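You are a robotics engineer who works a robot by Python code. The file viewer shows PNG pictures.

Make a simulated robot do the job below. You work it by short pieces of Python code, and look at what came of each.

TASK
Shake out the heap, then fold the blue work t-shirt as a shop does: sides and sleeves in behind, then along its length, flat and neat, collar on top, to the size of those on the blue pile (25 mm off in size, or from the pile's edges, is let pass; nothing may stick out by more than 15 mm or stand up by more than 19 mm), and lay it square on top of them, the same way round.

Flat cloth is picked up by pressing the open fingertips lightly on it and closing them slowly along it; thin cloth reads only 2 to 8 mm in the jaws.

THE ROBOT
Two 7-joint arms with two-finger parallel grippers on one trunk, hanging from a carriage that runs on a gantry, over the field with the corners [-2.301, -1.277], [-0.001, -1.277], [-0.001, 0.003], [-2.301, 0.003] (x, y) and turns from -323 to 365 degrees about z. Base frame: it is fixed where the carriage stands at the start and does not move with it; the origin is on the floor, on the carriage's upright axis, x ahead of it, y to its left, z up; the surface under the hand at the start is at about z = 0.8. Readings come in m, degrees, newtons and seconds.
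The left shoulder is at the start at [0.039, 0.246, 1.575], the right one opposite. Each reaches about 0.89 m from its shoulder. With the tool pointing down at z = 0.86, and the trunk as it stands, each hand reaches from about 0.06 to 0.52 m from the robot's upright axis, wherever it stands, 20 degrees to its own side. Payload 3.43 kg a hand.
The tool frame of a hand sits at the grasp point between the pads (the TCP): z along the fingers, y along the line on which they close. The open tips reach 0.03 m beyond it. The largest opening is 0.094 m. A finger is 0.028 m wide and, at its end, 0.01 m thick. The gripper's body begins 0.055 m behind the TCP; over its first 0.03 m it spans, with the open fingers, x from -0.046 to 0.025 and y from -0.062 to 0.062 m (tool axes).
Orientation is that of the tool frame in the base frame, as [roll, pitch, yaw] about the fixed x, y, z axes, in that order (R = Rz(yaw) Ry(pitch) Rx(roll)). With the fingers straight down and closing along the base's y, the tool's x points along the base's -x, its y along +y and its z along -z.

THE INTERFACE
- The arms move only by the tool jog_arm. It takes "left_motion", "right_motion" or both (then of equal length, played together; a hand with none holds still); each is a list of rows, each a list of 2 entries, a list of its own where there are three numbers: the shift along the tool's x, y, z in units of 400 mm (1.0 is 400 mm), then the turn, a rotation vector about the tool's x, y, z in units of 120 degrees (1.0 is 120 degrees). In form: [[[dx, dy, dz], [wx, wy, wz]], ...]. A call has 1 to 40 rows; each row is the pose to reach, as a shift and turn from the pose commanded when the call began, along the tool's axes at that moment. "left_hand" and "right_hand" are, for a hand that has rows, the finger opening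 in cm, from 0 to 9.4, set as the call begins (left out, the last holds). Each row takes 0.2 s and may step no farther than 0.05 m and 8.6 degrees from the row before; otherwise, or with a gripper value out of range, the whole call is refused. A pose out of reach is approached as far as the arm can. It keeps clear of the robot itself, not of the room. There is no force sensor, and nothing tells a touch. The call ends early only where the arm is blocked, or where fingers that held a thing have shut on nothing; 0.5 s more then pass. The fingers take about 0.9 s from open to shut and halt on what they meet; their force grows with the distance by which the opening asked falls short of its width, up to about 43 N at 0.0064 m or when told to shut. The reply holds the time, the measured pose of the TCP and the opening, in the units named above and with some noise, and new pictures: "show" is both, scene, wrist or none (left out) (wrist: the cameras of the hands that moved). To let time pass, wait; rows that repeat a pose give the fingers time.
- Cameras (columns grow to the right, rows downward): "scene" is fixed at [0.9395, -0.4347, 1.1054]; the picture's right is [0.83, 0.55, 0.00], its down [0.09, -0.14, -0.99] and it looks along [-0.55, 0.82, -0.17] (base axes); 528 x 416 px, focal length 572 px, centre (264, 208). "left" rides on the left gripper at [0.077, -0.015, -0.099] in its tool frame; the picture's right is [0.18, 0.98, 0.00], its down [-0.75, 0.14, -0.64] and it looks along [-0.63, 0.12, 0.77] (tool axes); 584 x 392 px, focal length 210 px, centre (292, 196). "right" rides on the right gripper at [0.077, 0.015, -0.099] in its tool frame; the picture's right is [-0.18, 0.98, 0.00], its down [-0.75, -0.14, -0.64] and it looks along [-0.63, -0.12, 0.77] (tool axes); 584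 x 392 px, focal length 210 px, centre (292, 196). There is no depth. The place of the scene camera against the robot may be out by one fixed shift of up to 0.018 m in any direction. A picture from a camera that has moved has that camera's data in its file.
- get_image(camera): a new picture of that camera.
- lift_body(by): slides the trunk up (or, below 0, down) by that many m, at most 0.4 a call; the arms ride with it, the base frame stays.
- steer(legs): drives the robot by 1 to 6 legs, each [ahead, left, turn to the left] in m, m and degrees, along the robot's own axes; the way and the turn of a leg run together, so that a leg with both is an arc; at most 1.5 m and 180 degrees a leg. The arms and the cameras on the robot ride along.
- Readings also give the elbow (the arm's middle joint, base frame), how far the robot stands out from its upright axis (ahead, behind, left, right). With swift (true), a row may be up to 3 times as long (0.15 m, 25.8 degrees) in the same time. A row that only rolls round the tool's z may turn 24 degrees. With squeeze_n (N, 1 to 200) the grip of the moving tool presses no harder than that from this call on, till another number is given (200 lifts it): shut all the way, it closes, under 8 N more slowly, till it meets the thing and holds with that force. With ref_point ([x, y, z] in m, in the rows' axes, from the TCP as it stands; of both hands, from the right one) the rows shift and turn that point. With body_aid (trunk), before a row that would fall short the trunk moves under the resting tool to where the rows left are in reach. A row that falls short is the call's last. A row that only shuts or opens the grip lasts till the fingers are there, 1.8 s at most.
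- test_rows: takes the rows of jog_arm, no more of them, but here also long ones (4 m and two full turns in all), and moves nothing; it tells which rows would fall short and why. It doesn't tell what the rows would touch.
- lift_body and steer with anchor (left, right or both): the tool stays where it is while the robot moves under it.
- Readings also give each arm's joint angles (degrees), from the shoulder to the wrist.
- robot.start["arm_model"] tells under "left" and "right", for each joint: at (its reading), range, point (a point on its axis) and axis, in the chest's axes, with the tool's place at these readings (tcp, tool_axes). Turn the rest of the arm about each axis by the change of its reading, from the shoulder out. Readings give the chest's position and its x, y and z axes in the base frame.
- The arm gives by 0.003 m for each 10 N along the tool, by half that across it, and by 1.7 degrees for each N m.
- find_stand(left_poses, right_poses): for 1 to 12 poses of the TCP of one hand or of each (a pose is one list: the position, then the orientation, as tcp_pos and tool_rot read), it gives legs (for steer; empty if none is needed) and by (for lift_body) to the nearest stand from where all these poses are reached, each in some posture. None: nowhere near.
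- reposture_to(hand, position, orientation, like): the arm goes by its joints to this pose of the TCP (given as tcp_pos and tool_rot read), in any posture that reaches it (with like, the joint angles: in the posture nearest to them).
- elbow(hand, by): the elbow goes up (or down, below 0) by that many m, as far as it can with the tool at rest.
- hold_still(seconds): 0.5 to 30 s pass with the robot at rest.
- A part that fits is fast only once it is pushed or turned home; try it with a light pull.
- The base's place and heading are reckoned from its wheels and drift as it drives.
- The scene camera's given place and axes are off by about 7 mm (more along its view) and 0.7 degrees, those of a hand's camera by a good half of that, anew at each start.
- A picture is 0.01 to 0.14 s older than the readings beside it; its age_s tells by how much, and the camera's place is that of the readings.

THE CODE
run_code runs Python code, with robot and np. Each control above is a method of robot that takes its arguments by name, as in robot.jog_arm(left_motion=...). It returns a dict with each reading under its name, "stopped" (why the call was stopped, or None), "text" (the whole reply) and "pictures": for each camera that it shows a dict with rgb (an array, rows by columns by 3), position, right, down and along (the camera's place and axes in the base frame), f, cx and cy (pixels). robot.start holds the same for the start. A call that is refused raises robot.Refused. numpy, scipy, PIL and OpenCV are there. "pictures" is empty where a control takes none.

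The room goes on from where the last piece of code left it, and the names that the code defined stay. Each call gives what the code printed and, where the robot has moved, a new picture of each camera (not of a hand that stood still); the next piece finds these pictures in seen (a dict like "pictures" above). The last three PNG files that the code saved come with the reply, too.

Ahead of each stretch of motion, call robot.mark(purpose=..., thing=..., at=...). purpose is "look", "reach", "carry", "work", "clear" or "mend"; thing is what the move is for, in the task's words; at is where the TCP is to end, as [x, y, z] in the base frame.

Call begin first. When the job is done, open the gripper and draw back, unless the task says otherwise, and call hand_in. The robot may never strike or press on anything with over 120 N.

Request:
begin()

```text
The code runs in /workdir/runs/start0.
clock: 0.0
left_tcp_pos: [0.4582, 0.3591, 1.0737]
left_tool_rot: [180.0, 0.0, -180.0]
left_grip_width: 0.0939
left_joint angles: [6.7, 2.7, 12.5, 91.1, 8.5, -98.3, -21.1]
left_elbow: [0.108, 0.269, 1.243]
right_tcp_pos: [0.5275, -0.0853, 1.0485]
right_tool_rot: [180.0, 0.0, -179.9]
right_grip_width: 0.0939
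right_joint angles: [20.5, -6.7, -17.3, 68.2, 1.6, -89.7, 16.9]
right_elbow: [0.184, -0.198, 1.272]
trunk travel left (down, up): [-0.728, 0.053]
robot x, y, heading: [-0.002, -0.0008, -0.1]
stands out: [0.58, 0.09, 0.42, 0.31]
chest position: [-0.0012, -0.0002, 1.5752]
chest axes: [[1.0, 0.0, 0.0], [0.0, 1.0, 0.0], [0.0, 0.0, 1.0]]
at 0 s; pictures: scene, right, left
```

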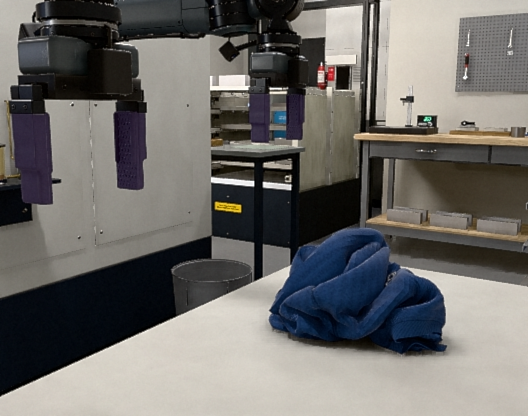

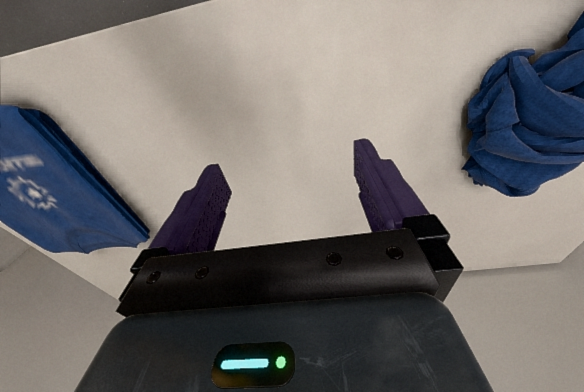

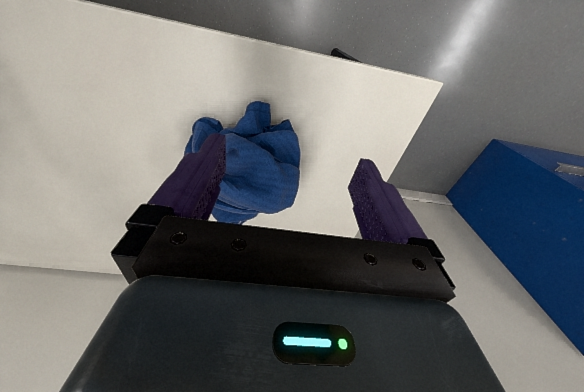

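```python
import numpy as np, cv2, json
from PIL import Image
s=robot.start
print(s.keys())
for k,v in s.items():
    if k not in('pictures','text'): print(k, v)
for c,p in s['pictures'].items():
    print(c,{k:(v if k!='rgb' else v.shape) for k,v in p.items()})
    Image.fromarray(p['rgb']).resize((p['rgb'].shape[1]*2,p['rgb'].shape[0]*2),Image.LANCZOS).save(f'{c}_0.png')
print([m for m in dir(robot) if not m.startswith('_')])
```

```text
dict_keys(['stopped', 'text', 'clock', 'left_tcp_pos', 'left_tool_rot', 'left_grip_width', 'left_joint angles', 'left_elbow', 'right_tcp_pos', 'right_tool_rot', 'right_grip_width', 'right_joint angles', 'right_elbow', 'trunk travel left (down, up)', 'robot x, y, heading', 'stands out', 'chest position', 'chest axes', 'pictures', 'arm_model'])
stopped None
clock 0.0
left_tcp_pos [0.4582, 0.3591, 1.0737]
left_tool_rot [180.0, 0.0, -180.0]
left_grip_width 0.0939
left_joint angles [6.7, 2.7, 12.5, 91.1, 8.5, -98.3, -21.1]
left_elbow [0.108, 0.269, 1.243]
right_tcp_pos [0.5275, -0.0853, 1.0485]
right_tool_rot [180.0, 0.0, -179.9]
right_grip_width 0.0939
right_joint angles [20.5, -6.7, -17.3, 68.2, 1.6, -89.7, 16.9]
right_elbow [0.184, -0.198, 1.272]
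trunk travel left (down, up) [-0.728, 0.053]
robot x, y, heading [-0.002, -0.0008, -0.1]
stands out [0.58, 0.09, 0.42, 0.31]
chest position [-0.0012, -0.0002, 1.5752]
chest axes [[1.0, 0.0, 0.0], [0.0, 1.0, 0.0], [0.0, 0.0, 1.0]]
arm_model {'left': {'at': [6.65, 2.73, 12.48, 91.12, 8.45, -98.29, -21.05], 'range': [[-66.0, 170.0], [-23.0, 147.0], [-147.0, 147.0], [2.0, 144.0], [-84.0, 84.0], [-115.0, 115.0], [-172.0, 172.0]], 'point': [[0.04, 0.1732, 0.0], [0.04, 0.2462, 0.0], [0.0518, 0.251, -0.1008], [0.1095, 0.2691, -0.3323], [0.3872, 0.3315, -0.3228], [0.4593, 0.3593, -0.3115], [0.4593, 0.3593, -0.3665]], 'axis': [[0.0, -1.0, 0.0], [0.9933, 0.0, 0.1158], [-0.1157, -0.0476, 0.9921], [0.22, -0.9753, -0.0211], [-0.1347, -0.0518, 0.9895], [0.3596, -0.9331, 0.0001], [-0.0001, 0.0, 1.0]], 'slides': [False, False, False, False, False, False, False], 'tcp': [0.4593, 0.3593, -0.5015], 'tool_axes': [[-1.0, -0.0004, -0.0001], [-0.0004, 1.0, 0.0], [0.0001, 0.0, -1.0]]}, 'right': {'at': [20.53, -6.67, -17.34, 68.17, 1.61, -89.7, 16.85], 'range': [[-66.0, 170.0], [-23.0, 147.0], [-147.0, 147.0], [2.0, 144.0], [-84.0, 84.0], [-115.0, 115.0], [-172.0, 172.0]], 'point': [[0.04, -0.1732, 0.0], [0.04, -0.2462, 0.0], [0.0754, -0.2344, -0.0945], [0.1856, -0.1976, -0.3036], [0.4538, -0.1076, -0.3363], [0.5286, -0.0849, -0.3367], [0.5286, -0.0849, -0.3917]], 'axis': [[0.0, -1.0, 0.0], [-0.9365, 0.0, -0.3508], [0.3484, 0.1161, -0.9301], [0.318, -0.9481, 0.0007], [-0.0045, -0.0023, -1.0], [0.2913, -0.9566, 0.0009], [0.0006, -0.0007, -1.0]], 'slides': [False, False, False, False, False, False, False], 'tcp': [0.5287, -0.085, -0.5267], 'tool_axes': [[-1.0, -0.0014, -0.0006], [-0.0014, 1.0, -0.0008], [0.0006, -0.0007, -1.0]]}}
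scene {'position': array([ 0.9395, -0.4347,  1.1054]), 'right': array([0.8323, 0.5544, 0.    ]), 'down': array([ 0.0932, -0.1399, -0.9858]), 'along': array([-0.5465,  0.8204, -0.1681]), 'f': 571.5, 'cx': 264.0, 'cy': 208.0, 'age_s': 0.039, 'rgb': (416, 528, 3)}
right {'position': array([ 0.4499, -0.0699,  1.1482]), 'right': array([ 0.1803,  0.9836, -0.    ]), 'down': array([ 0.7541, -0.1382,  0.642 ]), 'along': array([ 0.6315, -0.1158, -0.7667]), 'f': 210.4, 'cx': 292.0, 'cy': 196.0, 'age_s': 0.027, 'rgb': (392, 584, 3)}
left {'position': array([0.3814, 0.3449, 1.173 ]), 'right': array([-1.868e-01,  9.824e-01,  6.000e-04]), 'down': array([0.7536, 0.1428, 0.6417]), 'along': array([ 0.6304,  0.1204, -0.7669]), 'f': 210.4, 'cx': 292.0, 'cy': 196.0, 'age_s': 0.02, 'rgb': (392, 584, 3)}
['Refused', 'start']
at 0 s; pictures: scene_0.png, right_0.png, left_0.png
```

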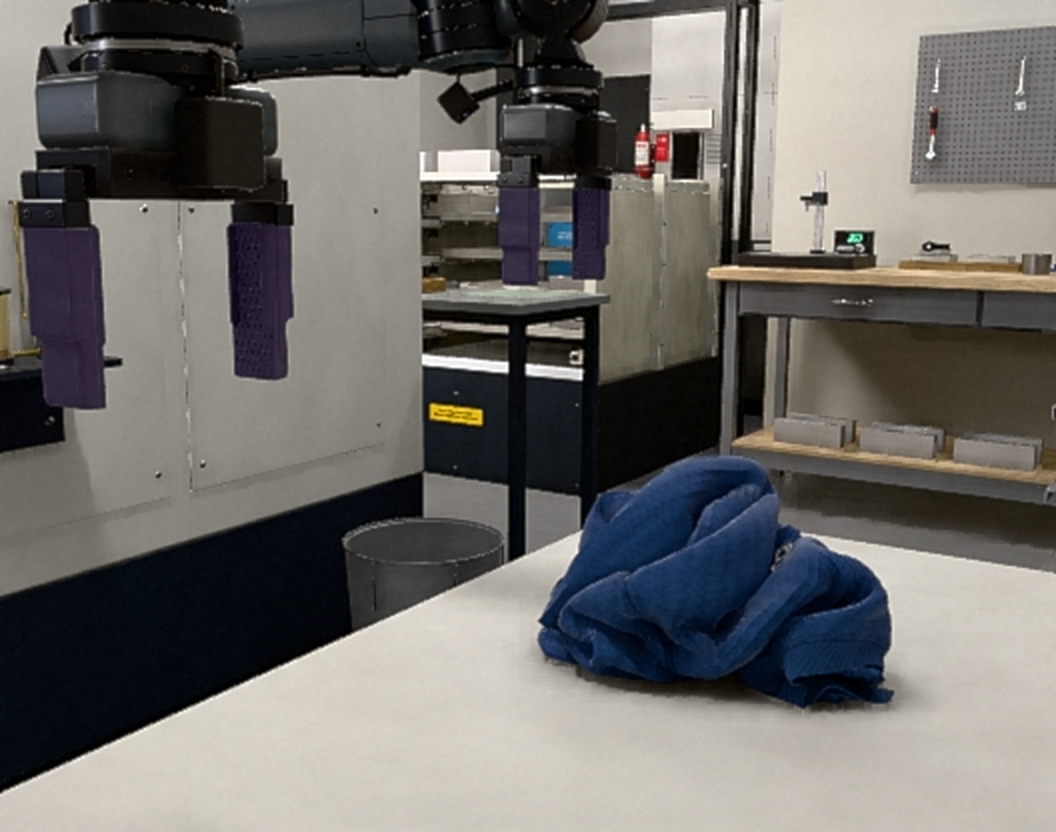

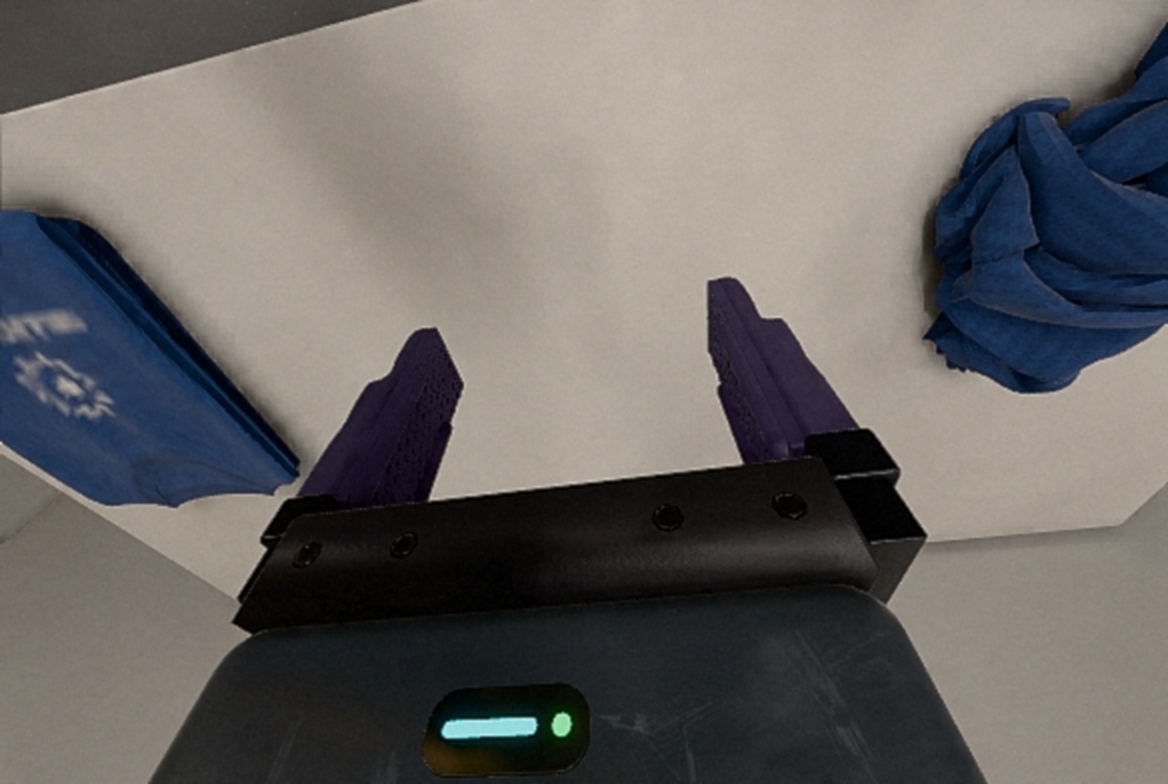

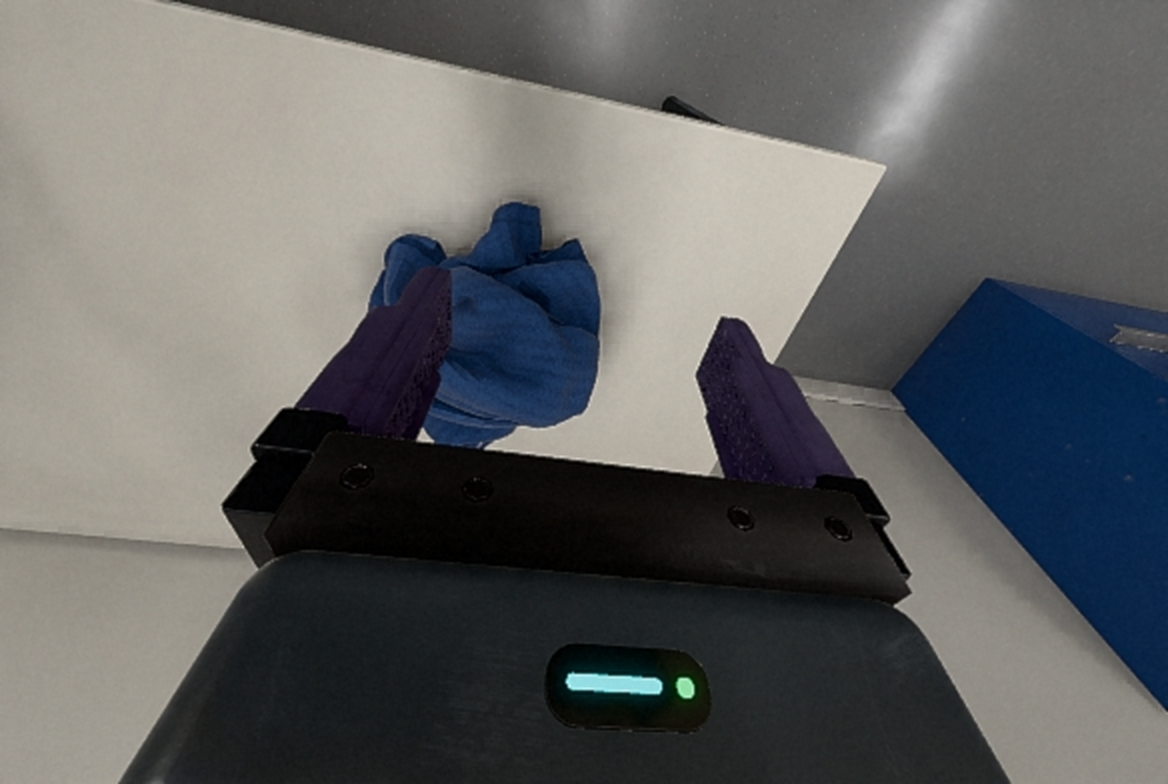

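```python
from scipy.spatial.transform import Rotation as Rot
from PIL import ImageDraw
def ray(p,u,v):
    d=p['along']+p['right']*(u-p['cx'])/p['f']+p['down']*(v-p['cy'])/p['f']
    return d/np.linalg.norm(d)
def hit(p,u,v,z=0.8):
    d=ray(p,u,v); t=(z-p['position'][2])/d[2]
    return p['position']+t*d
def proj(p,X):
    X=np.asarray(X,float)-p['position']
    zz=X@p['along']
    return np.stack([p['cx']+p['f']*(X@p['right'])/zz,p['cy']+p['f']*(X@p['down'])/zz],-1),zz
def tri(obs):
    A=np.zeros((3,3));b=np.zeros(3)
    for p,u,v in obs:
        d=ray(p,u,v);M=np.eye(3)-np.outer(d,d);A+=M;b+=M@p['position']
    X=np.linalg.solve(A,b)
    return X,[np.round(proj(p,X)[0]-[u,v],1) for p,u,v in obs]
def ortho(p,z=0.8,xr=(0.0,1.1),yr=(-0.9,0.8),res=0.0015,grid=0.1,img=None):
    # picture: up = +x, left = +y
    xs=np.arange(xr[1],xr[0],-res); ys=np.arange(yr[1],yr[0],-res)
    Y,X=np.meshgrid(ys,xs)
    P=np.stack([X,Y,np.full_like(X,z)],-1)
    uv,zz=proj(p,P)
    uv[zz<0.01]=-10
    im=cv2.remap(p['rgb'] if img is None else img,(uv[...,0]-0.5).astype(np.float32),(uv[...,1]-0.5).astype(np.float32),cv2.INTER_CUBIC)
    if grid:
        im=im.copy()
        for x in np.arange(np.ceil(xr[0]/grid)*grid,xr[1],grid):
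            r=int(round((xr[1]-x)/res)); ov=im.copy(); cv2.line(ov,(0,r),(im.shape[1],r),(255,255,0),1); im=cv2.addWeighted(ov,0.35,im,0.65,0); cv2.putText(im,f'{x:.2f}',(2,r-2),0,0.4,(255,60,60),1)
        for y in np.arange(np.ceil(yr[0]/grid)*grid,yr[1],grid):
            c=int(round((yr[1]-y)/res)); ov=im.copy(); cv2.line(ov,(c,0),(c,im.shape[0]),(255,255,0),1); im=cv2.addWeighted(ov,0.35,im,0.65,0); cv2.putText(im,f'{y:.2f}',(c+2,12),0,0.4,(255,60,60),1)
    return im
def save(im,name,k=1):
    I=Image.fromarray(im)
    if k!=1: I=I.resize((int(I.width*k),int(I.height*k)),Image.LANCZOS)
    I.save(name)
P0=s['pictures']
save(ortho(P0['right'],xr=(0,1.3),yr=(-1.2,0.8),res=0.0018),'o_r.png')
save(ortho(P0['left'],xr=(0,1.3),yr=(-1.2,0.8),res=0.0018),'o_l.png')
save(ortho(P0['scene'],xr=(0,1.3),yr=(-1.2,0.8),res=0.0018),'o_s.png')
```

```text
at 0 s; pictures: o_r.png, o_l.png, o_s.png
```

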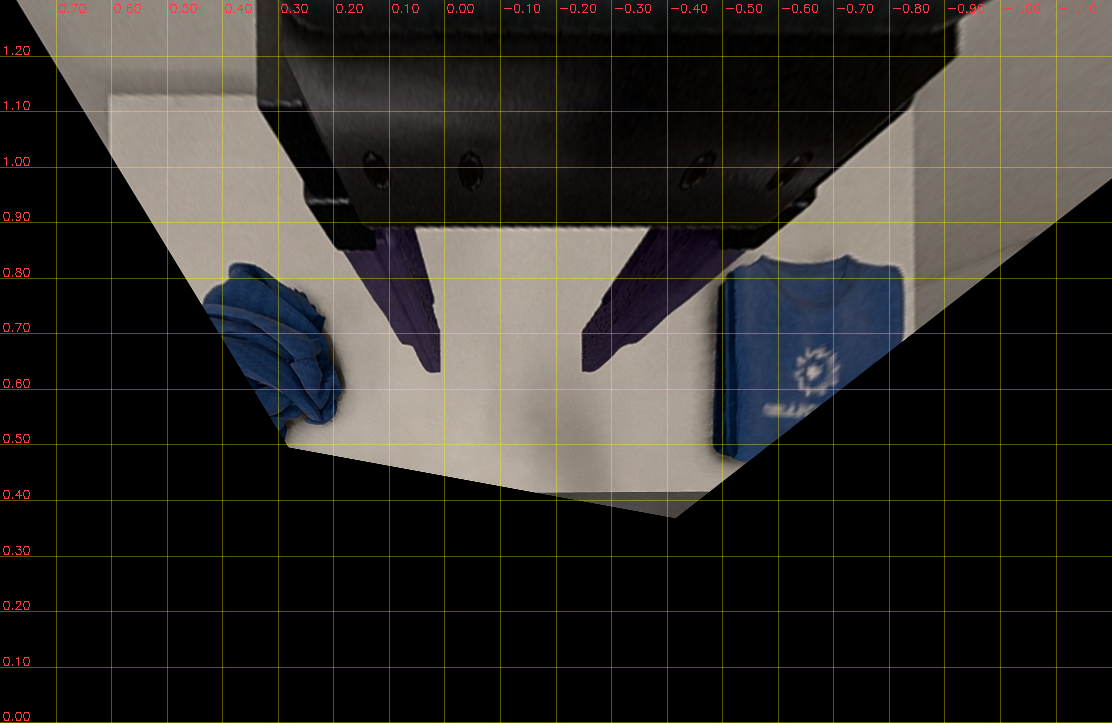

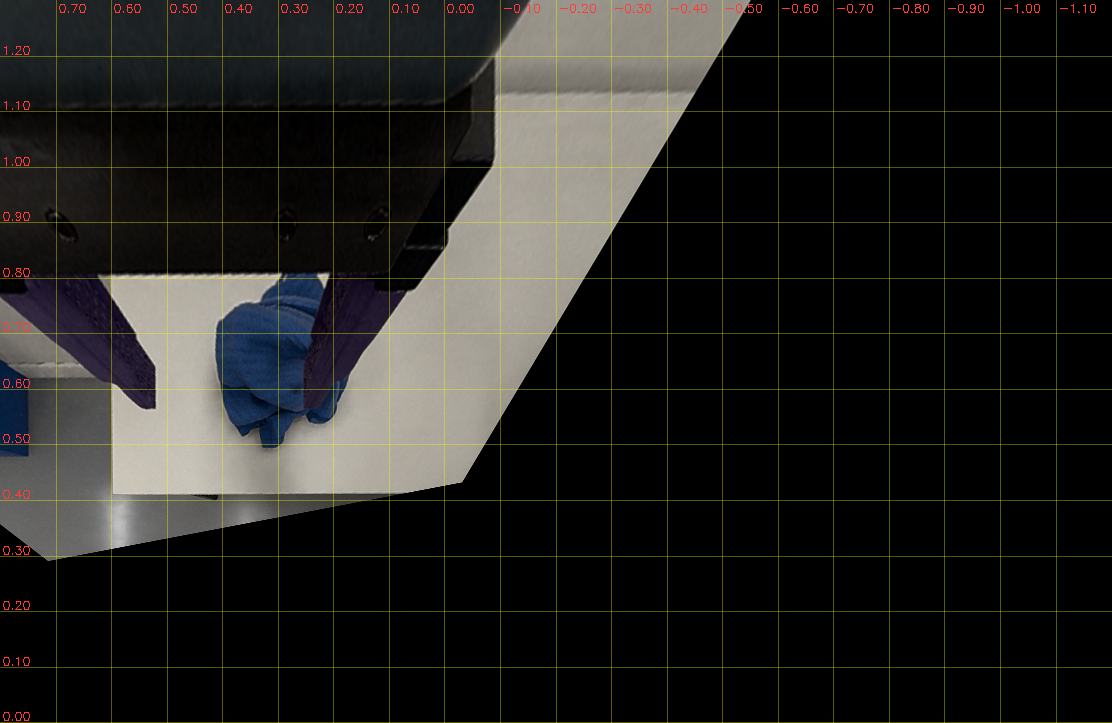

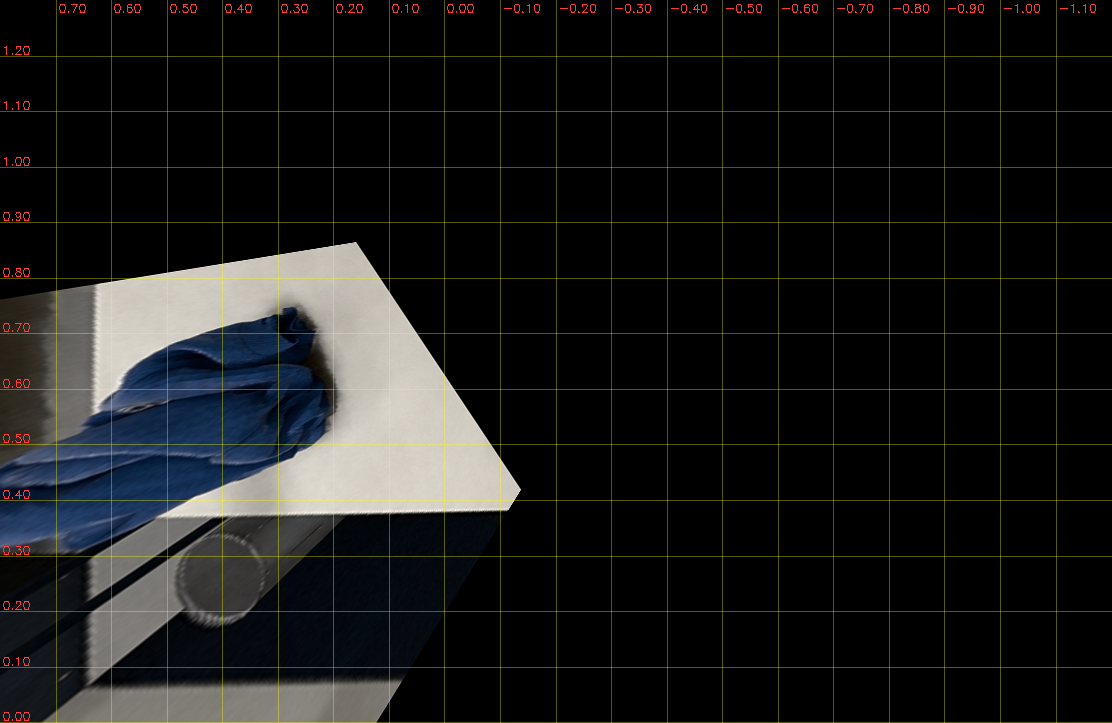

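```python
def grab(cam,n=4):
    ps=[robot.get_image(camera=cam) for _ in range(n)]
    ps=[q['pictures'][cam] if 'pictures' in q else q for q in ps]
    p=dict(ps[-1]); p['rgb']=np.mean([q['rgb'].astype(float) for q in ps],0).round().astype(np.uint8)
    return p
def bright(im,g=0.6):
    return (255*(im/255.)**g).astype(np.uint8)
def crop(p,box,k,name,g=0.65,tick=20):
    u0,v0,u1,v1=box
    im=bright(p['rgb'][v0:v1,u0:u1],g)
    I=Image.fromarray(im).resize((int((u1-u0)*k),int((v1-v0)*k)),Image.BICUBIC)
    D=ImageDraw.Draw(I)
    for u in range(-(-u0//tick)*tick,u1,tick):
        D.line([((u-u0)*k,0),((u-u0)*k,8)],fill=(255,0,0)); D.text(((u-u0)*k+2,8),str(u),fill=(255,0,0))
    for v in range(-(-v0//tick)*tick,v1,tick):
        D.line([(0,(v-v0)*k),(8,(v-v0)*k)],fill=(255,0,0)); D.text((10,(v-v0)*k-4),str(v),fill=(255,0,0))
    I.save(name)
A={c:grab(c,6) for c in('scene','left','right')}
crop(A['scene'],(255,215,460,365),5,'a.png')
crop(A['left'],(170,85,320,235),6,'b.png')
crop(A['right'],(450,0,584,210),5,'c.png')
```

```text
at 0 s; pictures: a.png, b.png, c.png
```

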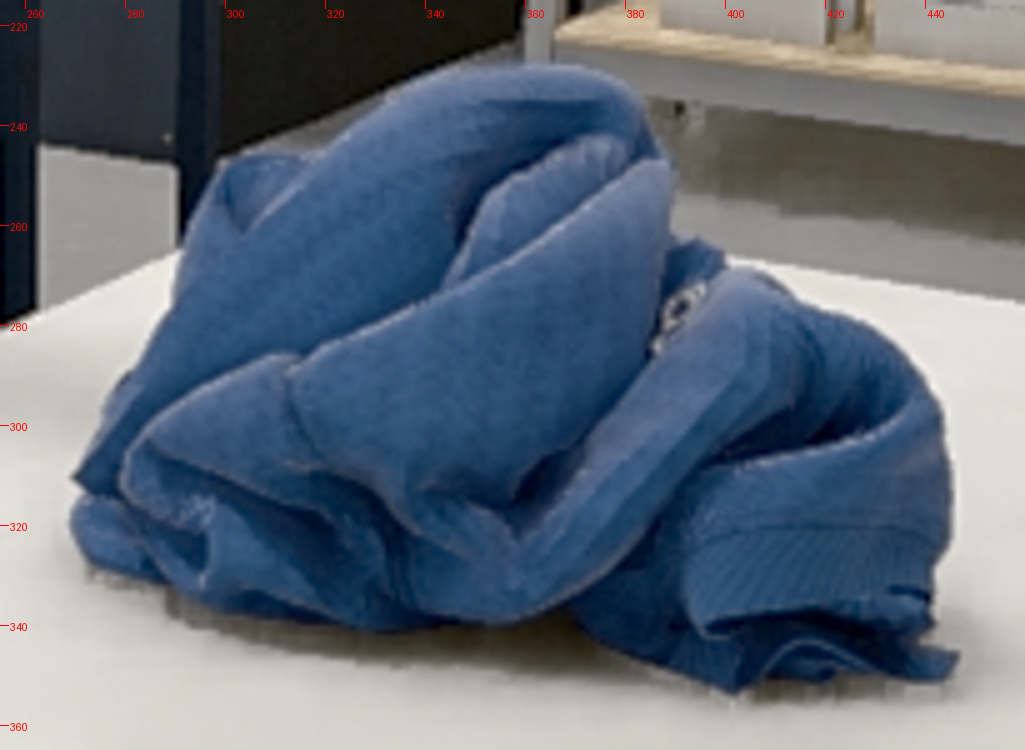

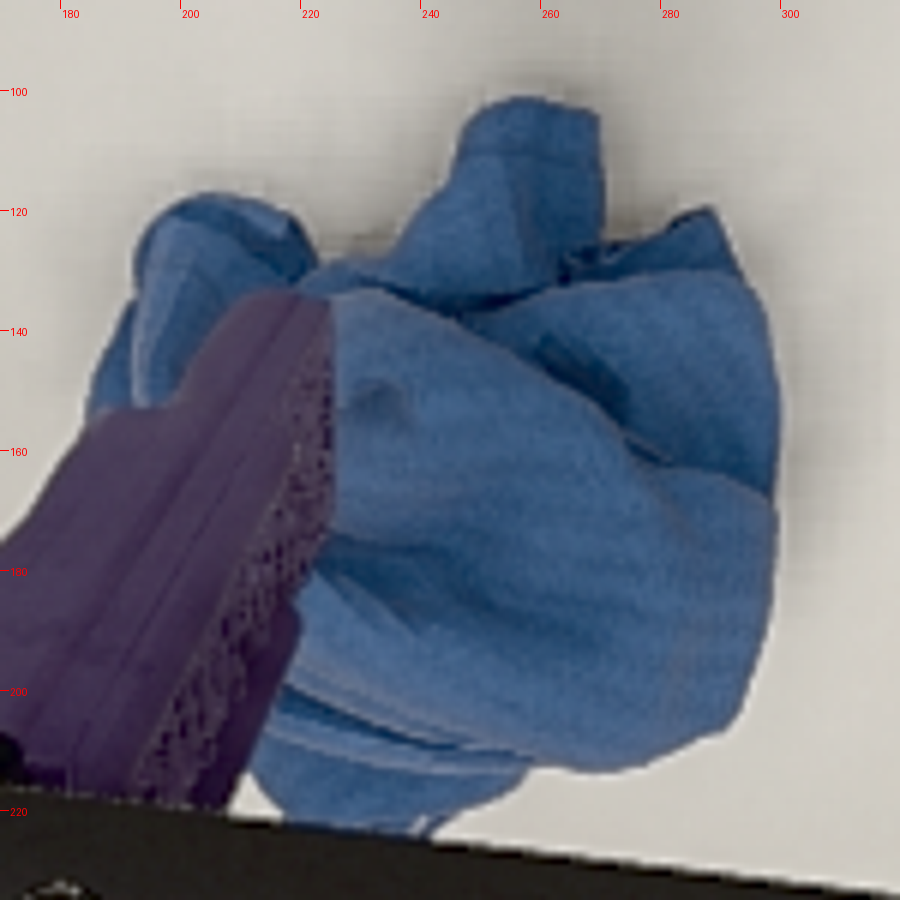

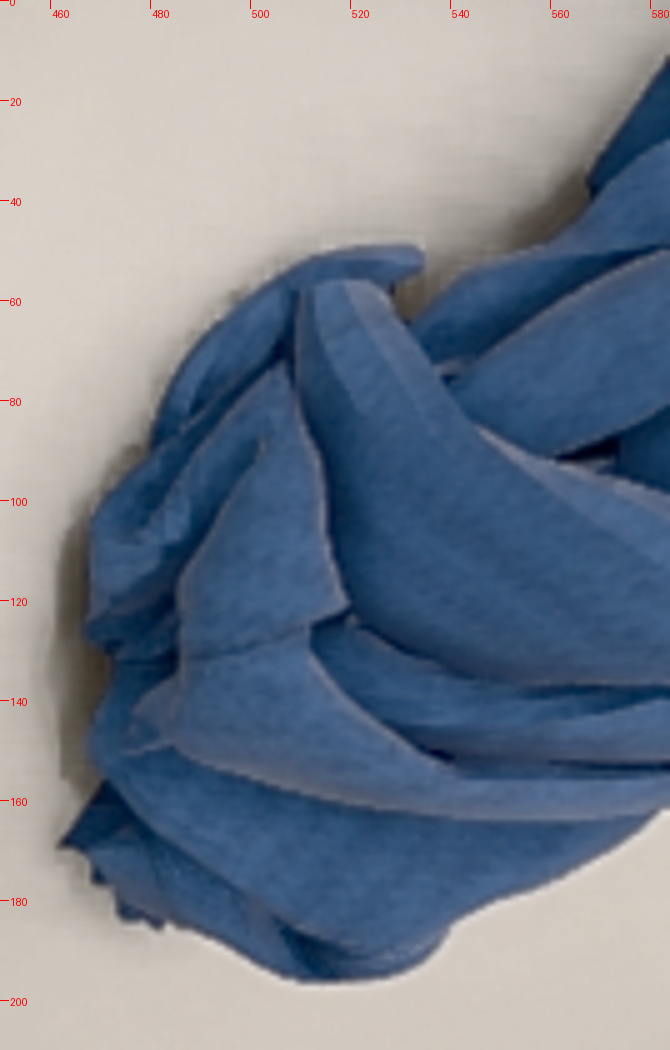

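```python
def Rm(rpy): return Rot.from_euler('xyz',rpy,degrees=True).as_matrix()
def rpy(R): return Rot.from_matrix(R).as_euler('xyz',degrees=True)
def tips(st,h):
    R=Rm(st[h+'_tool_rot']);t=np.array(st[h+'_tcp_pos']);w=st[h+'_grip_width']/2
    out=[]
    for sg in(-1,1):
        for dx in(-0.014,0.014):
            for dy in(0,0.01):
                out.append(t+R@np.array([dx,sg*(w+dy),0.03]))
    return np.array(out)
def overlay(p,pts,box,k,name,g=0.65,lines=None):
    u0,v0,u1,v1=box
    I=Image.fromarray(bright(p['rgb'][v0:v1,u0:u1],g)).resize((int((u1-u0)*k),int((v1-v0)*k)),Image.BICUBIC)
    D=ImageDraw.Draw(I)
    if len(pts):
        uv,zz=proj(p,pts)
        for i,(u,v) in enumerate(uv):
            x,y=(u-u0)*k,(v-v0)*k; D.ellipse([x-2,y-2,x+2,y+2],fill=(255,255,0))
    for L in (lines or []):
        uv,zz=proj(p,L); D.line([((u-u0)*k,(v-v0)*k) for (u,v),z in zip(uv,zz) if z>0.01],fill=(0,255,0))
    for u in range(-(-u0//20)*20,u1,20):
        D.line([((u-u0)*k,0),((u-u0)*k,8)],fill=(255,0,0)); D.text(((u-u0)*k+2,8),str(u),fill=(255,0,0))
    for v in range(-(-v0//20)*20,v1,20):
        D.line([(0,(v-v0)*k),(8,(v-v0)*k)],fill=(255,0,0)); D.text((10,(v-v0)*k-4),str(v),fill=(255,0,0))
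    I.save(name)
T=np.vstack([tips(s,'left'),tips(s,'right')])
overlay(A['scene'],T,(0,80,330,230),4,'a.png')
overlay(A['left'],T,(140,110,440,260),4,'b.png')
overlay(A['right'],T,(140,110,440,260),4,'c.png')
print(np.round(proj(A['scene'],T)[0],1))
```

```text
[[280.3 151.3]
 [276.9 151.6]
 [265.2 150.6]
 [261.6 150.9]
 [310.2 148. ]
 [313.1 147.7]
 [295.7 147.4]
 [298.7 147.1]
 [ 69.4 215.5]
 [ 59.3 217.3]
 [ 48.5 212.2]
 [ 38.4 213.9]
 [149.6 200.9]
 [156.8 199.6]
 [129.4 198.5]
 [136.7 197.3]]
at 0 s; pictures: a.png, b.png, c.png
```

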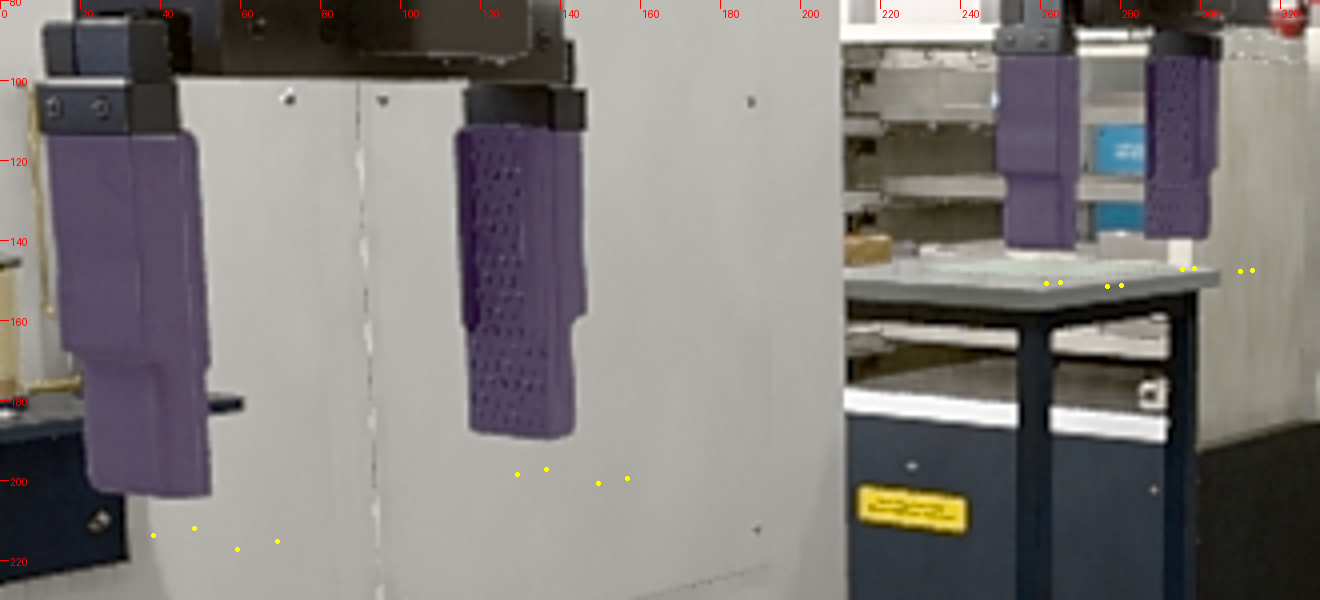

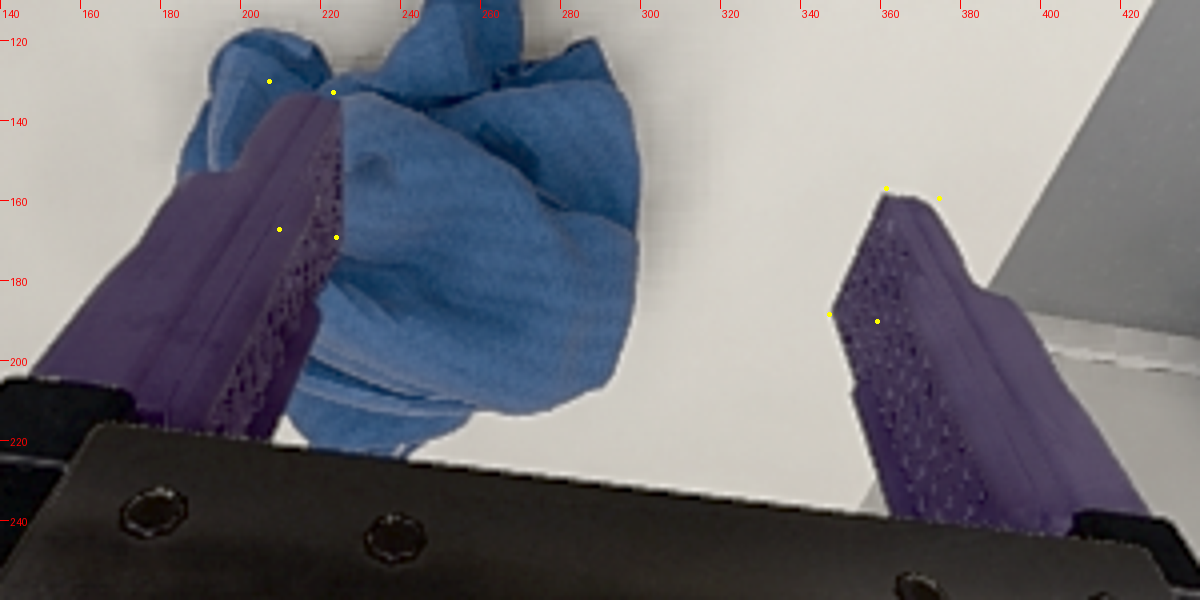

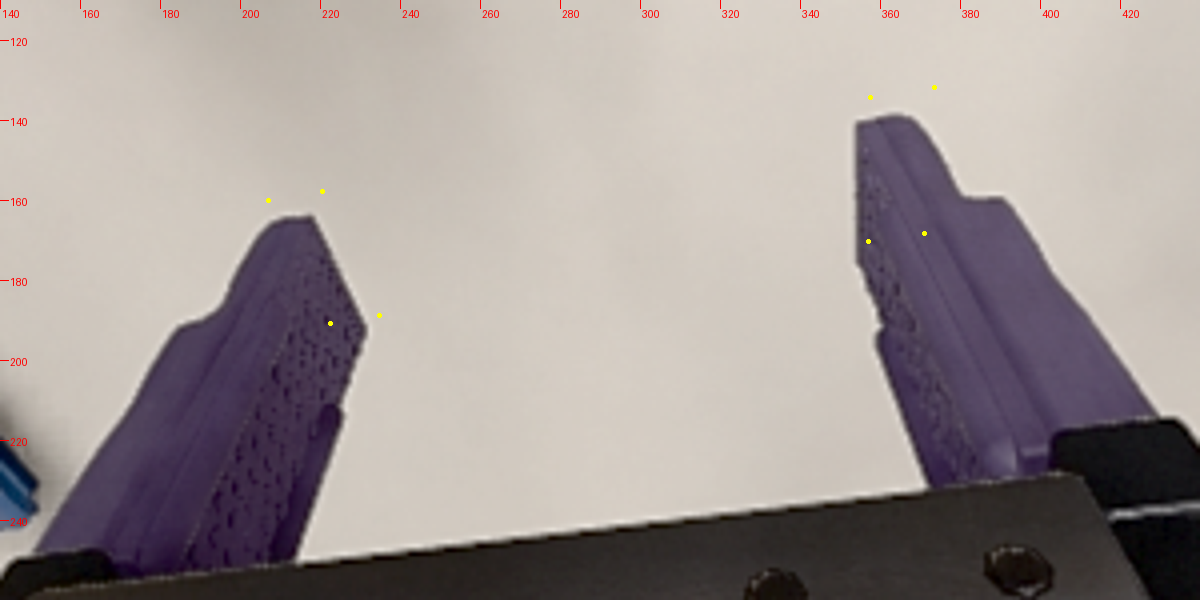

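```python
from scipy.optimize import least_squares
CORR={'scene':np.zeros(6),'left':np.zeros(6),'right':np.zeros(6)}  # in camera axes: shift (m), rotvec (rad)
def applyc(p,c):
    M=np.stack([p['right'],p['down'],p['along']],1).astype(float)
    U,_,Vt=np.linalg.svd(M); M=U@Vt
    q=dict(p); q['position']=np.array(p['position'])+M@c[:3]
    M2=M@Rot.from_rotvec(c[3:]).as_matrix()
    q['right'],q['down'],q['along']=M2[:,0],M2[:,1],M2[:,2]
    return q
def fpt(st,h,v): return np.array(st[h+'_tcp_pos'])+Rm(st[h+'_tool_rot'])@np.array(v)
w=0.047
obs_sc=[(fpt(s,'right',[-0.014,-w,0.03]),(52.8,203.6)),(fpt(s,'right',[0.014,w,0.03]),(117.0,187.5)),(fpt(s,'right',[-0.014,w,0.03]),(137.0,189.6)),
        (fpt(s,'left',[-0.014,-w,0.03]),(269.3,142.0)),(fpt(s,'left',[0.014,w,0.03]),(285.8,139.2))]
def rs(c):
    q=applyc(A['scene'],c); r=[]
    for X,uv in obs_sc: r+=list((proj(q,X)[0]-uv)/0.7)
    for uv in[(1,396),(130,334.5),(285,267)]: r.append((hit(q,*uv,0.802)[0]-0.412)/0.004)
    for uv in[(420,269.5),(526,285)]: r.append((hit(q,*uv,0.802)[1]-0.598)/0.008)
    return np.r_[r,c[:3]/0.012,c[3:]/0.01]
o=least_squares(rs,np.zeros(6));CORR['scene']=o.x;print(o.x.round(4),o.fun.round(1))
for h,ob in(('left',[([0.014,-w,0.03],(224.5,134)),([-0.014,-w,0.03],(225.5,170.5)),([0.014,w,0.03],(361,158)),([-0.014,w,0.03],(347.7,188.5))]),
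            ('right',[([0.014,-w,0.03],(218.3,163.5)),([-0.014,-w,0.03],(232,193)),([0.014,w,0.03],(353.8,140)),([-0.014,w,0.03],(354,175))])):
    def rh(c):
        q=applyc(A[h],c); r=[]
        for v,uv in ob: r+=list((proj(q,fpt(s,h,v))[0]-uv)/0.8)
        return np.r_[r,c[:3]/0.003,c[3:]/0.005]
    o=least_squares(rh,np.zeros(6));CORR[h]=o.x;print(h,o.x.round(4),o.fun.round(1))
def cam(c,n=4): return applyc(grab(c,n),CORR[c])
B={c:applyc(A[c],CORR[c]) for c in A}
# table corners/edges
print('left corner',hit(B['left'],443,83),'edge',hit(B['left'],80,1),hit(B['left'],250,38))
print('right edge',hit(B['right'],1,57),hit(B['right'],205,1),'far-left',hit(B['right'],560,263))
# arm model
AM=s['arm_model']
def fk(h,q,full=False):
    m=AM[h];R=np.eye(3);t=np.zeros(3);pts=[];axs=[]
    for i in range(7):
        a=np.array(m['axis'][i]);a=a/np.linalg.norm(a);p=np.array(m['point'][i])
        pts.append(R@p+t);axs.append(R@a)
        Ri=Rot.from_rotvec(a*np.radians(q[i]-m['at'][i])).as_matrix()
        t=t+R@(p-Ri@p);R=R@Ri
    T=np.array(m['tool_axes']).T
    if full: return R@np.array(m['tcp'])+t,R@T,np.array(pts),np.array(axs)
    return R@np.array(m['tcp'])+t,R@T
def ik(h,pos,R,chest,q0,head=0,margin=3):
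    Rc=Rot.from_euler('z',head,degrees=True).as_matrix()
    pl=Rc.T@(np.array(pos)-chest);Rl=Rc.T@R
    rg=np.array(AM[h]['range']);lo=rg[:,0]+margin;hi=rg[:,1]-margin
    q0=np.clip(q0,lo+0.1,hi-0.1)
    def r(q):
        p,Q=fk(h,q); return np.r_[(p-pl)*1000,Rot.from_matrix(Q@Rl.T).as_rotvec()*200,(q-q0)*0.01]
    o=least_squares(r,q0,bounds=(lo,hi),max_nfev=60)
    return o.x,np.linalg.norm(o.fun[:3]),np.degrees(np.linalg.norm(o.fun[3:6])/200)
for h in('left','right'):
    print(fk(h,s[h+'_joint angles'],True)[2].round(3))
for nm,uv in dict(tipR=(446,347),botL=(402,353),ribL=(393,335),ribTop=(420,321),logo=(391,277)).items():
    print(nm,[hit(B['scene'],*uv,z).round(3) for z in(0.80,0.815,0.83)])
print(tri([(B['scene'],446,347),(B['left'],243,222)]))
print(tri([(B['scene'],402,353),(B['right'],462,169)]))
print(tri([(B['scene'],313,288),(B['right'],519,121)]))
```

```text
[ 0.0009  0.0057  0.008  -0.0079  0.0175 -0.0042] [ 1.2 -0.4 -1.5 -0.1 -0.6  0.3  1.1  0.7 -0.2 -0.1  0.7 -1.2  0.2 -1.
  0.1  0.1  0.5  0.7 -0.8  1.8 -0.4]
left [-0.0003 -0.0002 -0.0016  0.0002 -0.0005  0.0013] [ 0.2  0.2 -0.3 -0.5  0.5 -0.2 -0.4  0.4 -0.1 -0.1 -0.5  0.  -0.1  0.3]
right [ 0.002  -0.0031 -0.0012  0.0013  0.0007  0.0011] [-0.3 -0.7  0.5  0.4  0.2  0.  -0.2  0.1  0.7 -1.  -0.4  0.3  0.1  0.2]
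left corner [0.41142358 0.59659596 0.8       ] edge [0.4128581  0.06946487 0.8       ] [0.4106447  0.28966063 0.8       ]
right edge [ 0.41287732 -0.46985692  0.8       ] [ 0.41060119 -0.1673431   0.8       ] far-left [1.12755211 0.60825347 0.8       ]
[[ 0.04   0.173  0.   ]
 [ 0.04   0.246  0.   ]
 [ 0.052  0.251 -0.101]
 [ 0.11   0.269 -0.332]
 [ 0.387  0.331 -0.323]
 [ 0.46   0.359 -0.311]
 [ 0.46   0.359 -0.366]]
[[ 0.04  -0.173  0.   ]
 [ 0.04  -0.246  0.   ]
 [ 0.075 -0.234 -0.095]
 [ 0.185 -0.197 -0.304]
 [ 0.454 -0.108 -0.336]
 [ 0.528 -0.085 -0.337]
 [ 0.528 -0.085 -0.392]]
tipR [array([0.764, 0.27 , 0.8  ]), array([0.773, 0.235, 0.815]), array([0.781, 0.2  , 0.83 ])]
botL [array([0.724, 0.221, 0.8  ]), array([0.734, 0.189, 0.815]), array([0.745, 0.156, 0.83 ])]
ribL [array([0.694, 0.269, 0.8  ]), array([0.707, 0.234, 0.815]), array([0.719, 0.199, 0.83 ])]
ribTop [array([0.709, 0.339, 0.8  ]), array([0.72 , 0.301, 0.815]), array([0.731, 0.262, 0.83 ])]
logo [array([0.598, 0.52 , 0.8  ]), array([0.615, 0.473, 0.815]), array([0.632, 0.425, 0.83 ])]
(array([0.77073623, 0.28972925, 0.80455617]), [array([ 9.8, -7.5]), array([-1.9, -6.1])])
(array([0.72461158, 0.2173734 , 0.80136234]), [array([-0.3,  0.3]), array([0.2, 0.2])])
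(array([0.60374148, 0.21321167, 0.86498819]), [array([ 0.7, -0.9]), array([-1.1, -0.7])])
at 0 s; pictures: none, as the robot has not moved
```

```python
from scipy.spatial.transform import Slerp
from scipy.interpolate import PchipInterpolator
D0=Rm([180,0,180])
def Rz(a): return Rot.from_euler('z',a,degrees=True).as_matrix()
def Ry(a): return Rot.from_euler('y',a,degrees=True).as_matrix()
def Rx(a): return Rot.from_euler('x',a,degrees=True).as_matrix()
def ori(az=0,tilt=0,yaw=0):
    # fingers lean by tilt toward azimuth az; yaw = turn of the hand about the vertical before leaning
    return Rz(az)@Ry(-tilt)@Rz(-az)@Rz(yaw)@D0
ST=dict(s);CMD={}
def sync(hs=('left','right')):
    for h in hs: CMD[h]=(np.array(ST[h+'_tcp_pos'],float),Rm(ST[h+'_tool_rot']))
sync()
def upd(r,quiet=False):
    ST.update({k:v for k,v in r.items() if k not in('pictures','text')})
    if r.get('stopped'): print('STOPPED',r['stopped'])
    if not quiet: show()
    return r
def show():
    for h in('left','right'):
        e=(np.array(ST[h+'_tcp_pos'])-CMD[h][0])*1000
        ea=np.degrees(Rot.from_matrix(Rm(ST[h+'_tool_rot'])@CMD[h][1].T).magnitude())
        print(h,ST[h+'_tcp_pos'],'err',e.round(1),round(ea,1),'grip',ST[h+'_grip_width'],'q',ST[h+'_joint angles'],'elb',ST[h+'_elbow'])
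    print('chest',ST['chest position'],'base',ST['robot x, y, heading'],'t',ST['clock'])
def plan(L=None,R=None,step=0.04,astep=7.5,ease=True,smooth=True,hold=0):
    K={h:k for h,k in(('left',L),('right',R)) if k}
    n=len(next(iter(K.values()))); assert all(len(k)==n for k in K.values())
    P={};Q={}
    for h,k in K.items():
        ps=[CMD[h][0]];rs=[CMD[h][1]]
        for a in k:
            if isinstance(a,tuple) and len(a)==2: p,r=a
            else: p,r=a,None
            ps.append(ps[-1] if p is None else np.array(p,float)); rs.append(rs[-1] if r is None else r)
        P[h]=np.array(ps);Q[h]=Rot.from_matrix(np.array(rs))
    seg=np.zeros(n)+1e-3
    for h in K:
        seg=np.maximum(seg,np.linalg.norm(np.diff(P[h],axis=0),axis=1)/step)
        seg=np.maximum(seg,np.degrees((Q[h][1:]*Q[h][:-1].inv()).magnitude())/astep)
    tk=np.r_[0,np.cumsum(seg)];td=np.linspace(0,tk[-1],1500)
    F={h:(PchipInterpolator(tk,P[h]) if smooth and n>1 else (lambda t,h=h:np.stack([np.interp(t,tk,P[h][:,i]) for i in range(3)],-1))) for h in K}
    S={h:Slerp(tk,Q[h]) for h in K}
    c=np.zeros(len(td)-1)+1e-9
    for h in K:
        c=np.maximum(c,np.linalg.norm(np.diff(F[h](td),axis=0),axis=1)/step)
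        r=S[h](td); c=np.maximum(c,np.degrees((r[1:]*r[:-1].inv()).magnitude())/astep)
    c=np.r_[0,np.cumsum(c)];tot=c[-1]
    if ease and tot>2:
        N=int(np.ceil(tot+1)); wts=np.ones(N); wts[0]=wts[-1]=0.5
    else:
        N=max(1,int(np.ceil(tot))); wts=np.ones(N)
    u=np.cumsum(wts)/wts.sum()*tot
    t=np.clip(np.interp(u,c,td),0,tk[-1]); t[-1]=tk[-1]; t=np.r_[t,[tk[-1]]*hold]
    return {h:list(zip(F[h](t),S[h](t).as_matrix())) for h in K}
def rows(h,poses):
    p0,R0=CMD[h]
    return [[(R0.T@(p-p0)/0.4).tolist(),(np.degrees(Rot.from_matrix(R0.T@R).as_rotvec())/120).tolist()] for p,R in poses]
def test(pl):
    n=len(next(iter(pl.values())));idx=np.unique(np.linspace(0,n-1,min(n,40)).round().astype(int))
    r=robot.test_rows(**{h+'_motion':rows(h,[v[i] for i in idx]) for h,v in pl.items()})
    print(n,'rows:',r['text'][:900]); return r
def play(pl,lg=None,rg=None,quiet=False,**kw):
    n=len(next(iter(pl.values())))
    for i in range(0,n,40):
        a={h+'_motion':rows(h,v[i:i+40]) for h,v in pl.items()}
        if lg is not None: a['left_hand']=lg
        if rg is not None: a['right_hand']=rg
        r=robot.jog_arm(**a,**kw)
        for h,v in pl.items(): CMD[h]=v[i:i+40][-1]
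        upd(r,True)
        if r.get('stopped'):
            print(r['text'][:600]); show(); sync(list(pl)); return r
    if not quiet: show()
    return r
def go(L=None,R=None,step=0.04,astep=7.5,ease=True,smooth=True,hold=0,**kw):
    return play(plan(L,R,step,astep,ease,smooth,hold),**kw)
def lift(by,anchor=None):
    r=robot.lift_body(by=by,**({'anchor':anchor} if anchor else {})); upd(r,True); sync(); show(); return r
def drive(legs,anchor=None):
    r=robot.steer(legs=legs,**({'anchor':anchor} if anchor else {})); upd(r,True); sync(); show(); return r
for cz in(1.35,1.3,1.25,1.2):
    for tl in(15,25):
        q,e,ea=ik('left',[0.735,0.245,0.835],ori(0,tl,37),np.array([0,0,cz]),s['left_joint angles'])
        print(cz,tl,q.round(0),round(e,1),round(ea,1))
print(robot.find_stand(left_poses=[[0.735,0.245,0.835]+list(rpy(ori(0,20,37)))])['text'])
pl=plan(L=[([0.64,0.21,1.05],ori(0,20,37))],R=[([0.50,-0.15,1.06],ori(15,35,15))]);test(pl)
```

```text
1.35 15 [ 57.  -0.  -0.  10.   0. -49.  37.] 15.9 3.0
1.35 25 [ 55.  -0.   1.  11.   1. -41.  36.] 0.8 0.1
1.3 15 [ 61.  -0.   0.  10.   0. -56.  37.] 1.1 0.2
1.3 25 [ 46.  -6.  12.  37.  18. -56.  14.] 0.0 0.0
1.25 15 [ 54.  -4.   5.  33.  18. -70.  18.] 0.0 0.0
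1.25 25 [ 45.  -7.   9.  48.  22. -65.  11.] 0.0 0.0
1.2 15 [ 53.  -4.   2.  42.  22. -79.  16.] 0.0 0.0
1.2 25 [ 45.  -6.   5.  55.  25. -73.  10.] 0.0 0.0
legs: [[0.0, 0.0, -30.0]]
by: -0.4
7 rows: every row is in reach
at 0 s; pictures: scene
```

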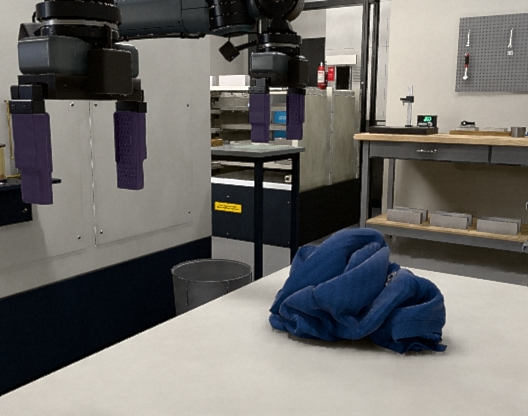

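```python
robot.mark(purpose='reach',thing='collar of the blue work t-shirt in the heap',at=[0.735,0.245,0.835])
go(L=[([0.67,0.21,1.04],ori(0,22,37))],R=[([0.53,-0.15,1.05],ori(15,35,15))])
lift(-0.30,'both')
C1={c:cam(c) for c in('left','right','scene')}
crop(C1['left'],(150,40,450,260),4,'a.png')
```

```text
left [0.6697, 0.2099, 1.0406] err [-0.3 -0.1  0.6] 0.3 grip 0.0939 q [35.2, -10.5, 10.3, 45.1, 22.3, -54.4, 10.8] elb [0.257, 0.19, 1.32]
right [0.5299, -0.15, 1.05] err [-0.1  0.   0. ] 0.3 grip 0.0939 q [1.1, 4.5, -12.7, 90.0, -8.8, -54.7, 7.8] elb [0.076, -0.266, 1.238]
chest [-0.0012, -0.0002, 1.5752] base [-0.002, -0.0008, -0.1] t 2.1
left [0.67, 0.2101, 1.0406] err [0. 0. 0.] 0.0 grip 0.0939 q [37.6, -2.3, -11.5, 75.0, 42.5, -91.0, 6.1] elb [0.269, 0.226, 1.112]
right [0.53, -0.1496, 1.0507] err [0. 0. 0.] 0.0 grip 0.0939 q [7.2, -8.3, -1.9, 116.2, -20.3, -89.6, 5.7] elb [0.112, -0.196, 1.033]
chest [-0.0012, -0.0002, 1.3615] base [-0.002, -0.0008, -0.1] t 5.9
at 6 s; pictures: scene, right, left, a.png
```

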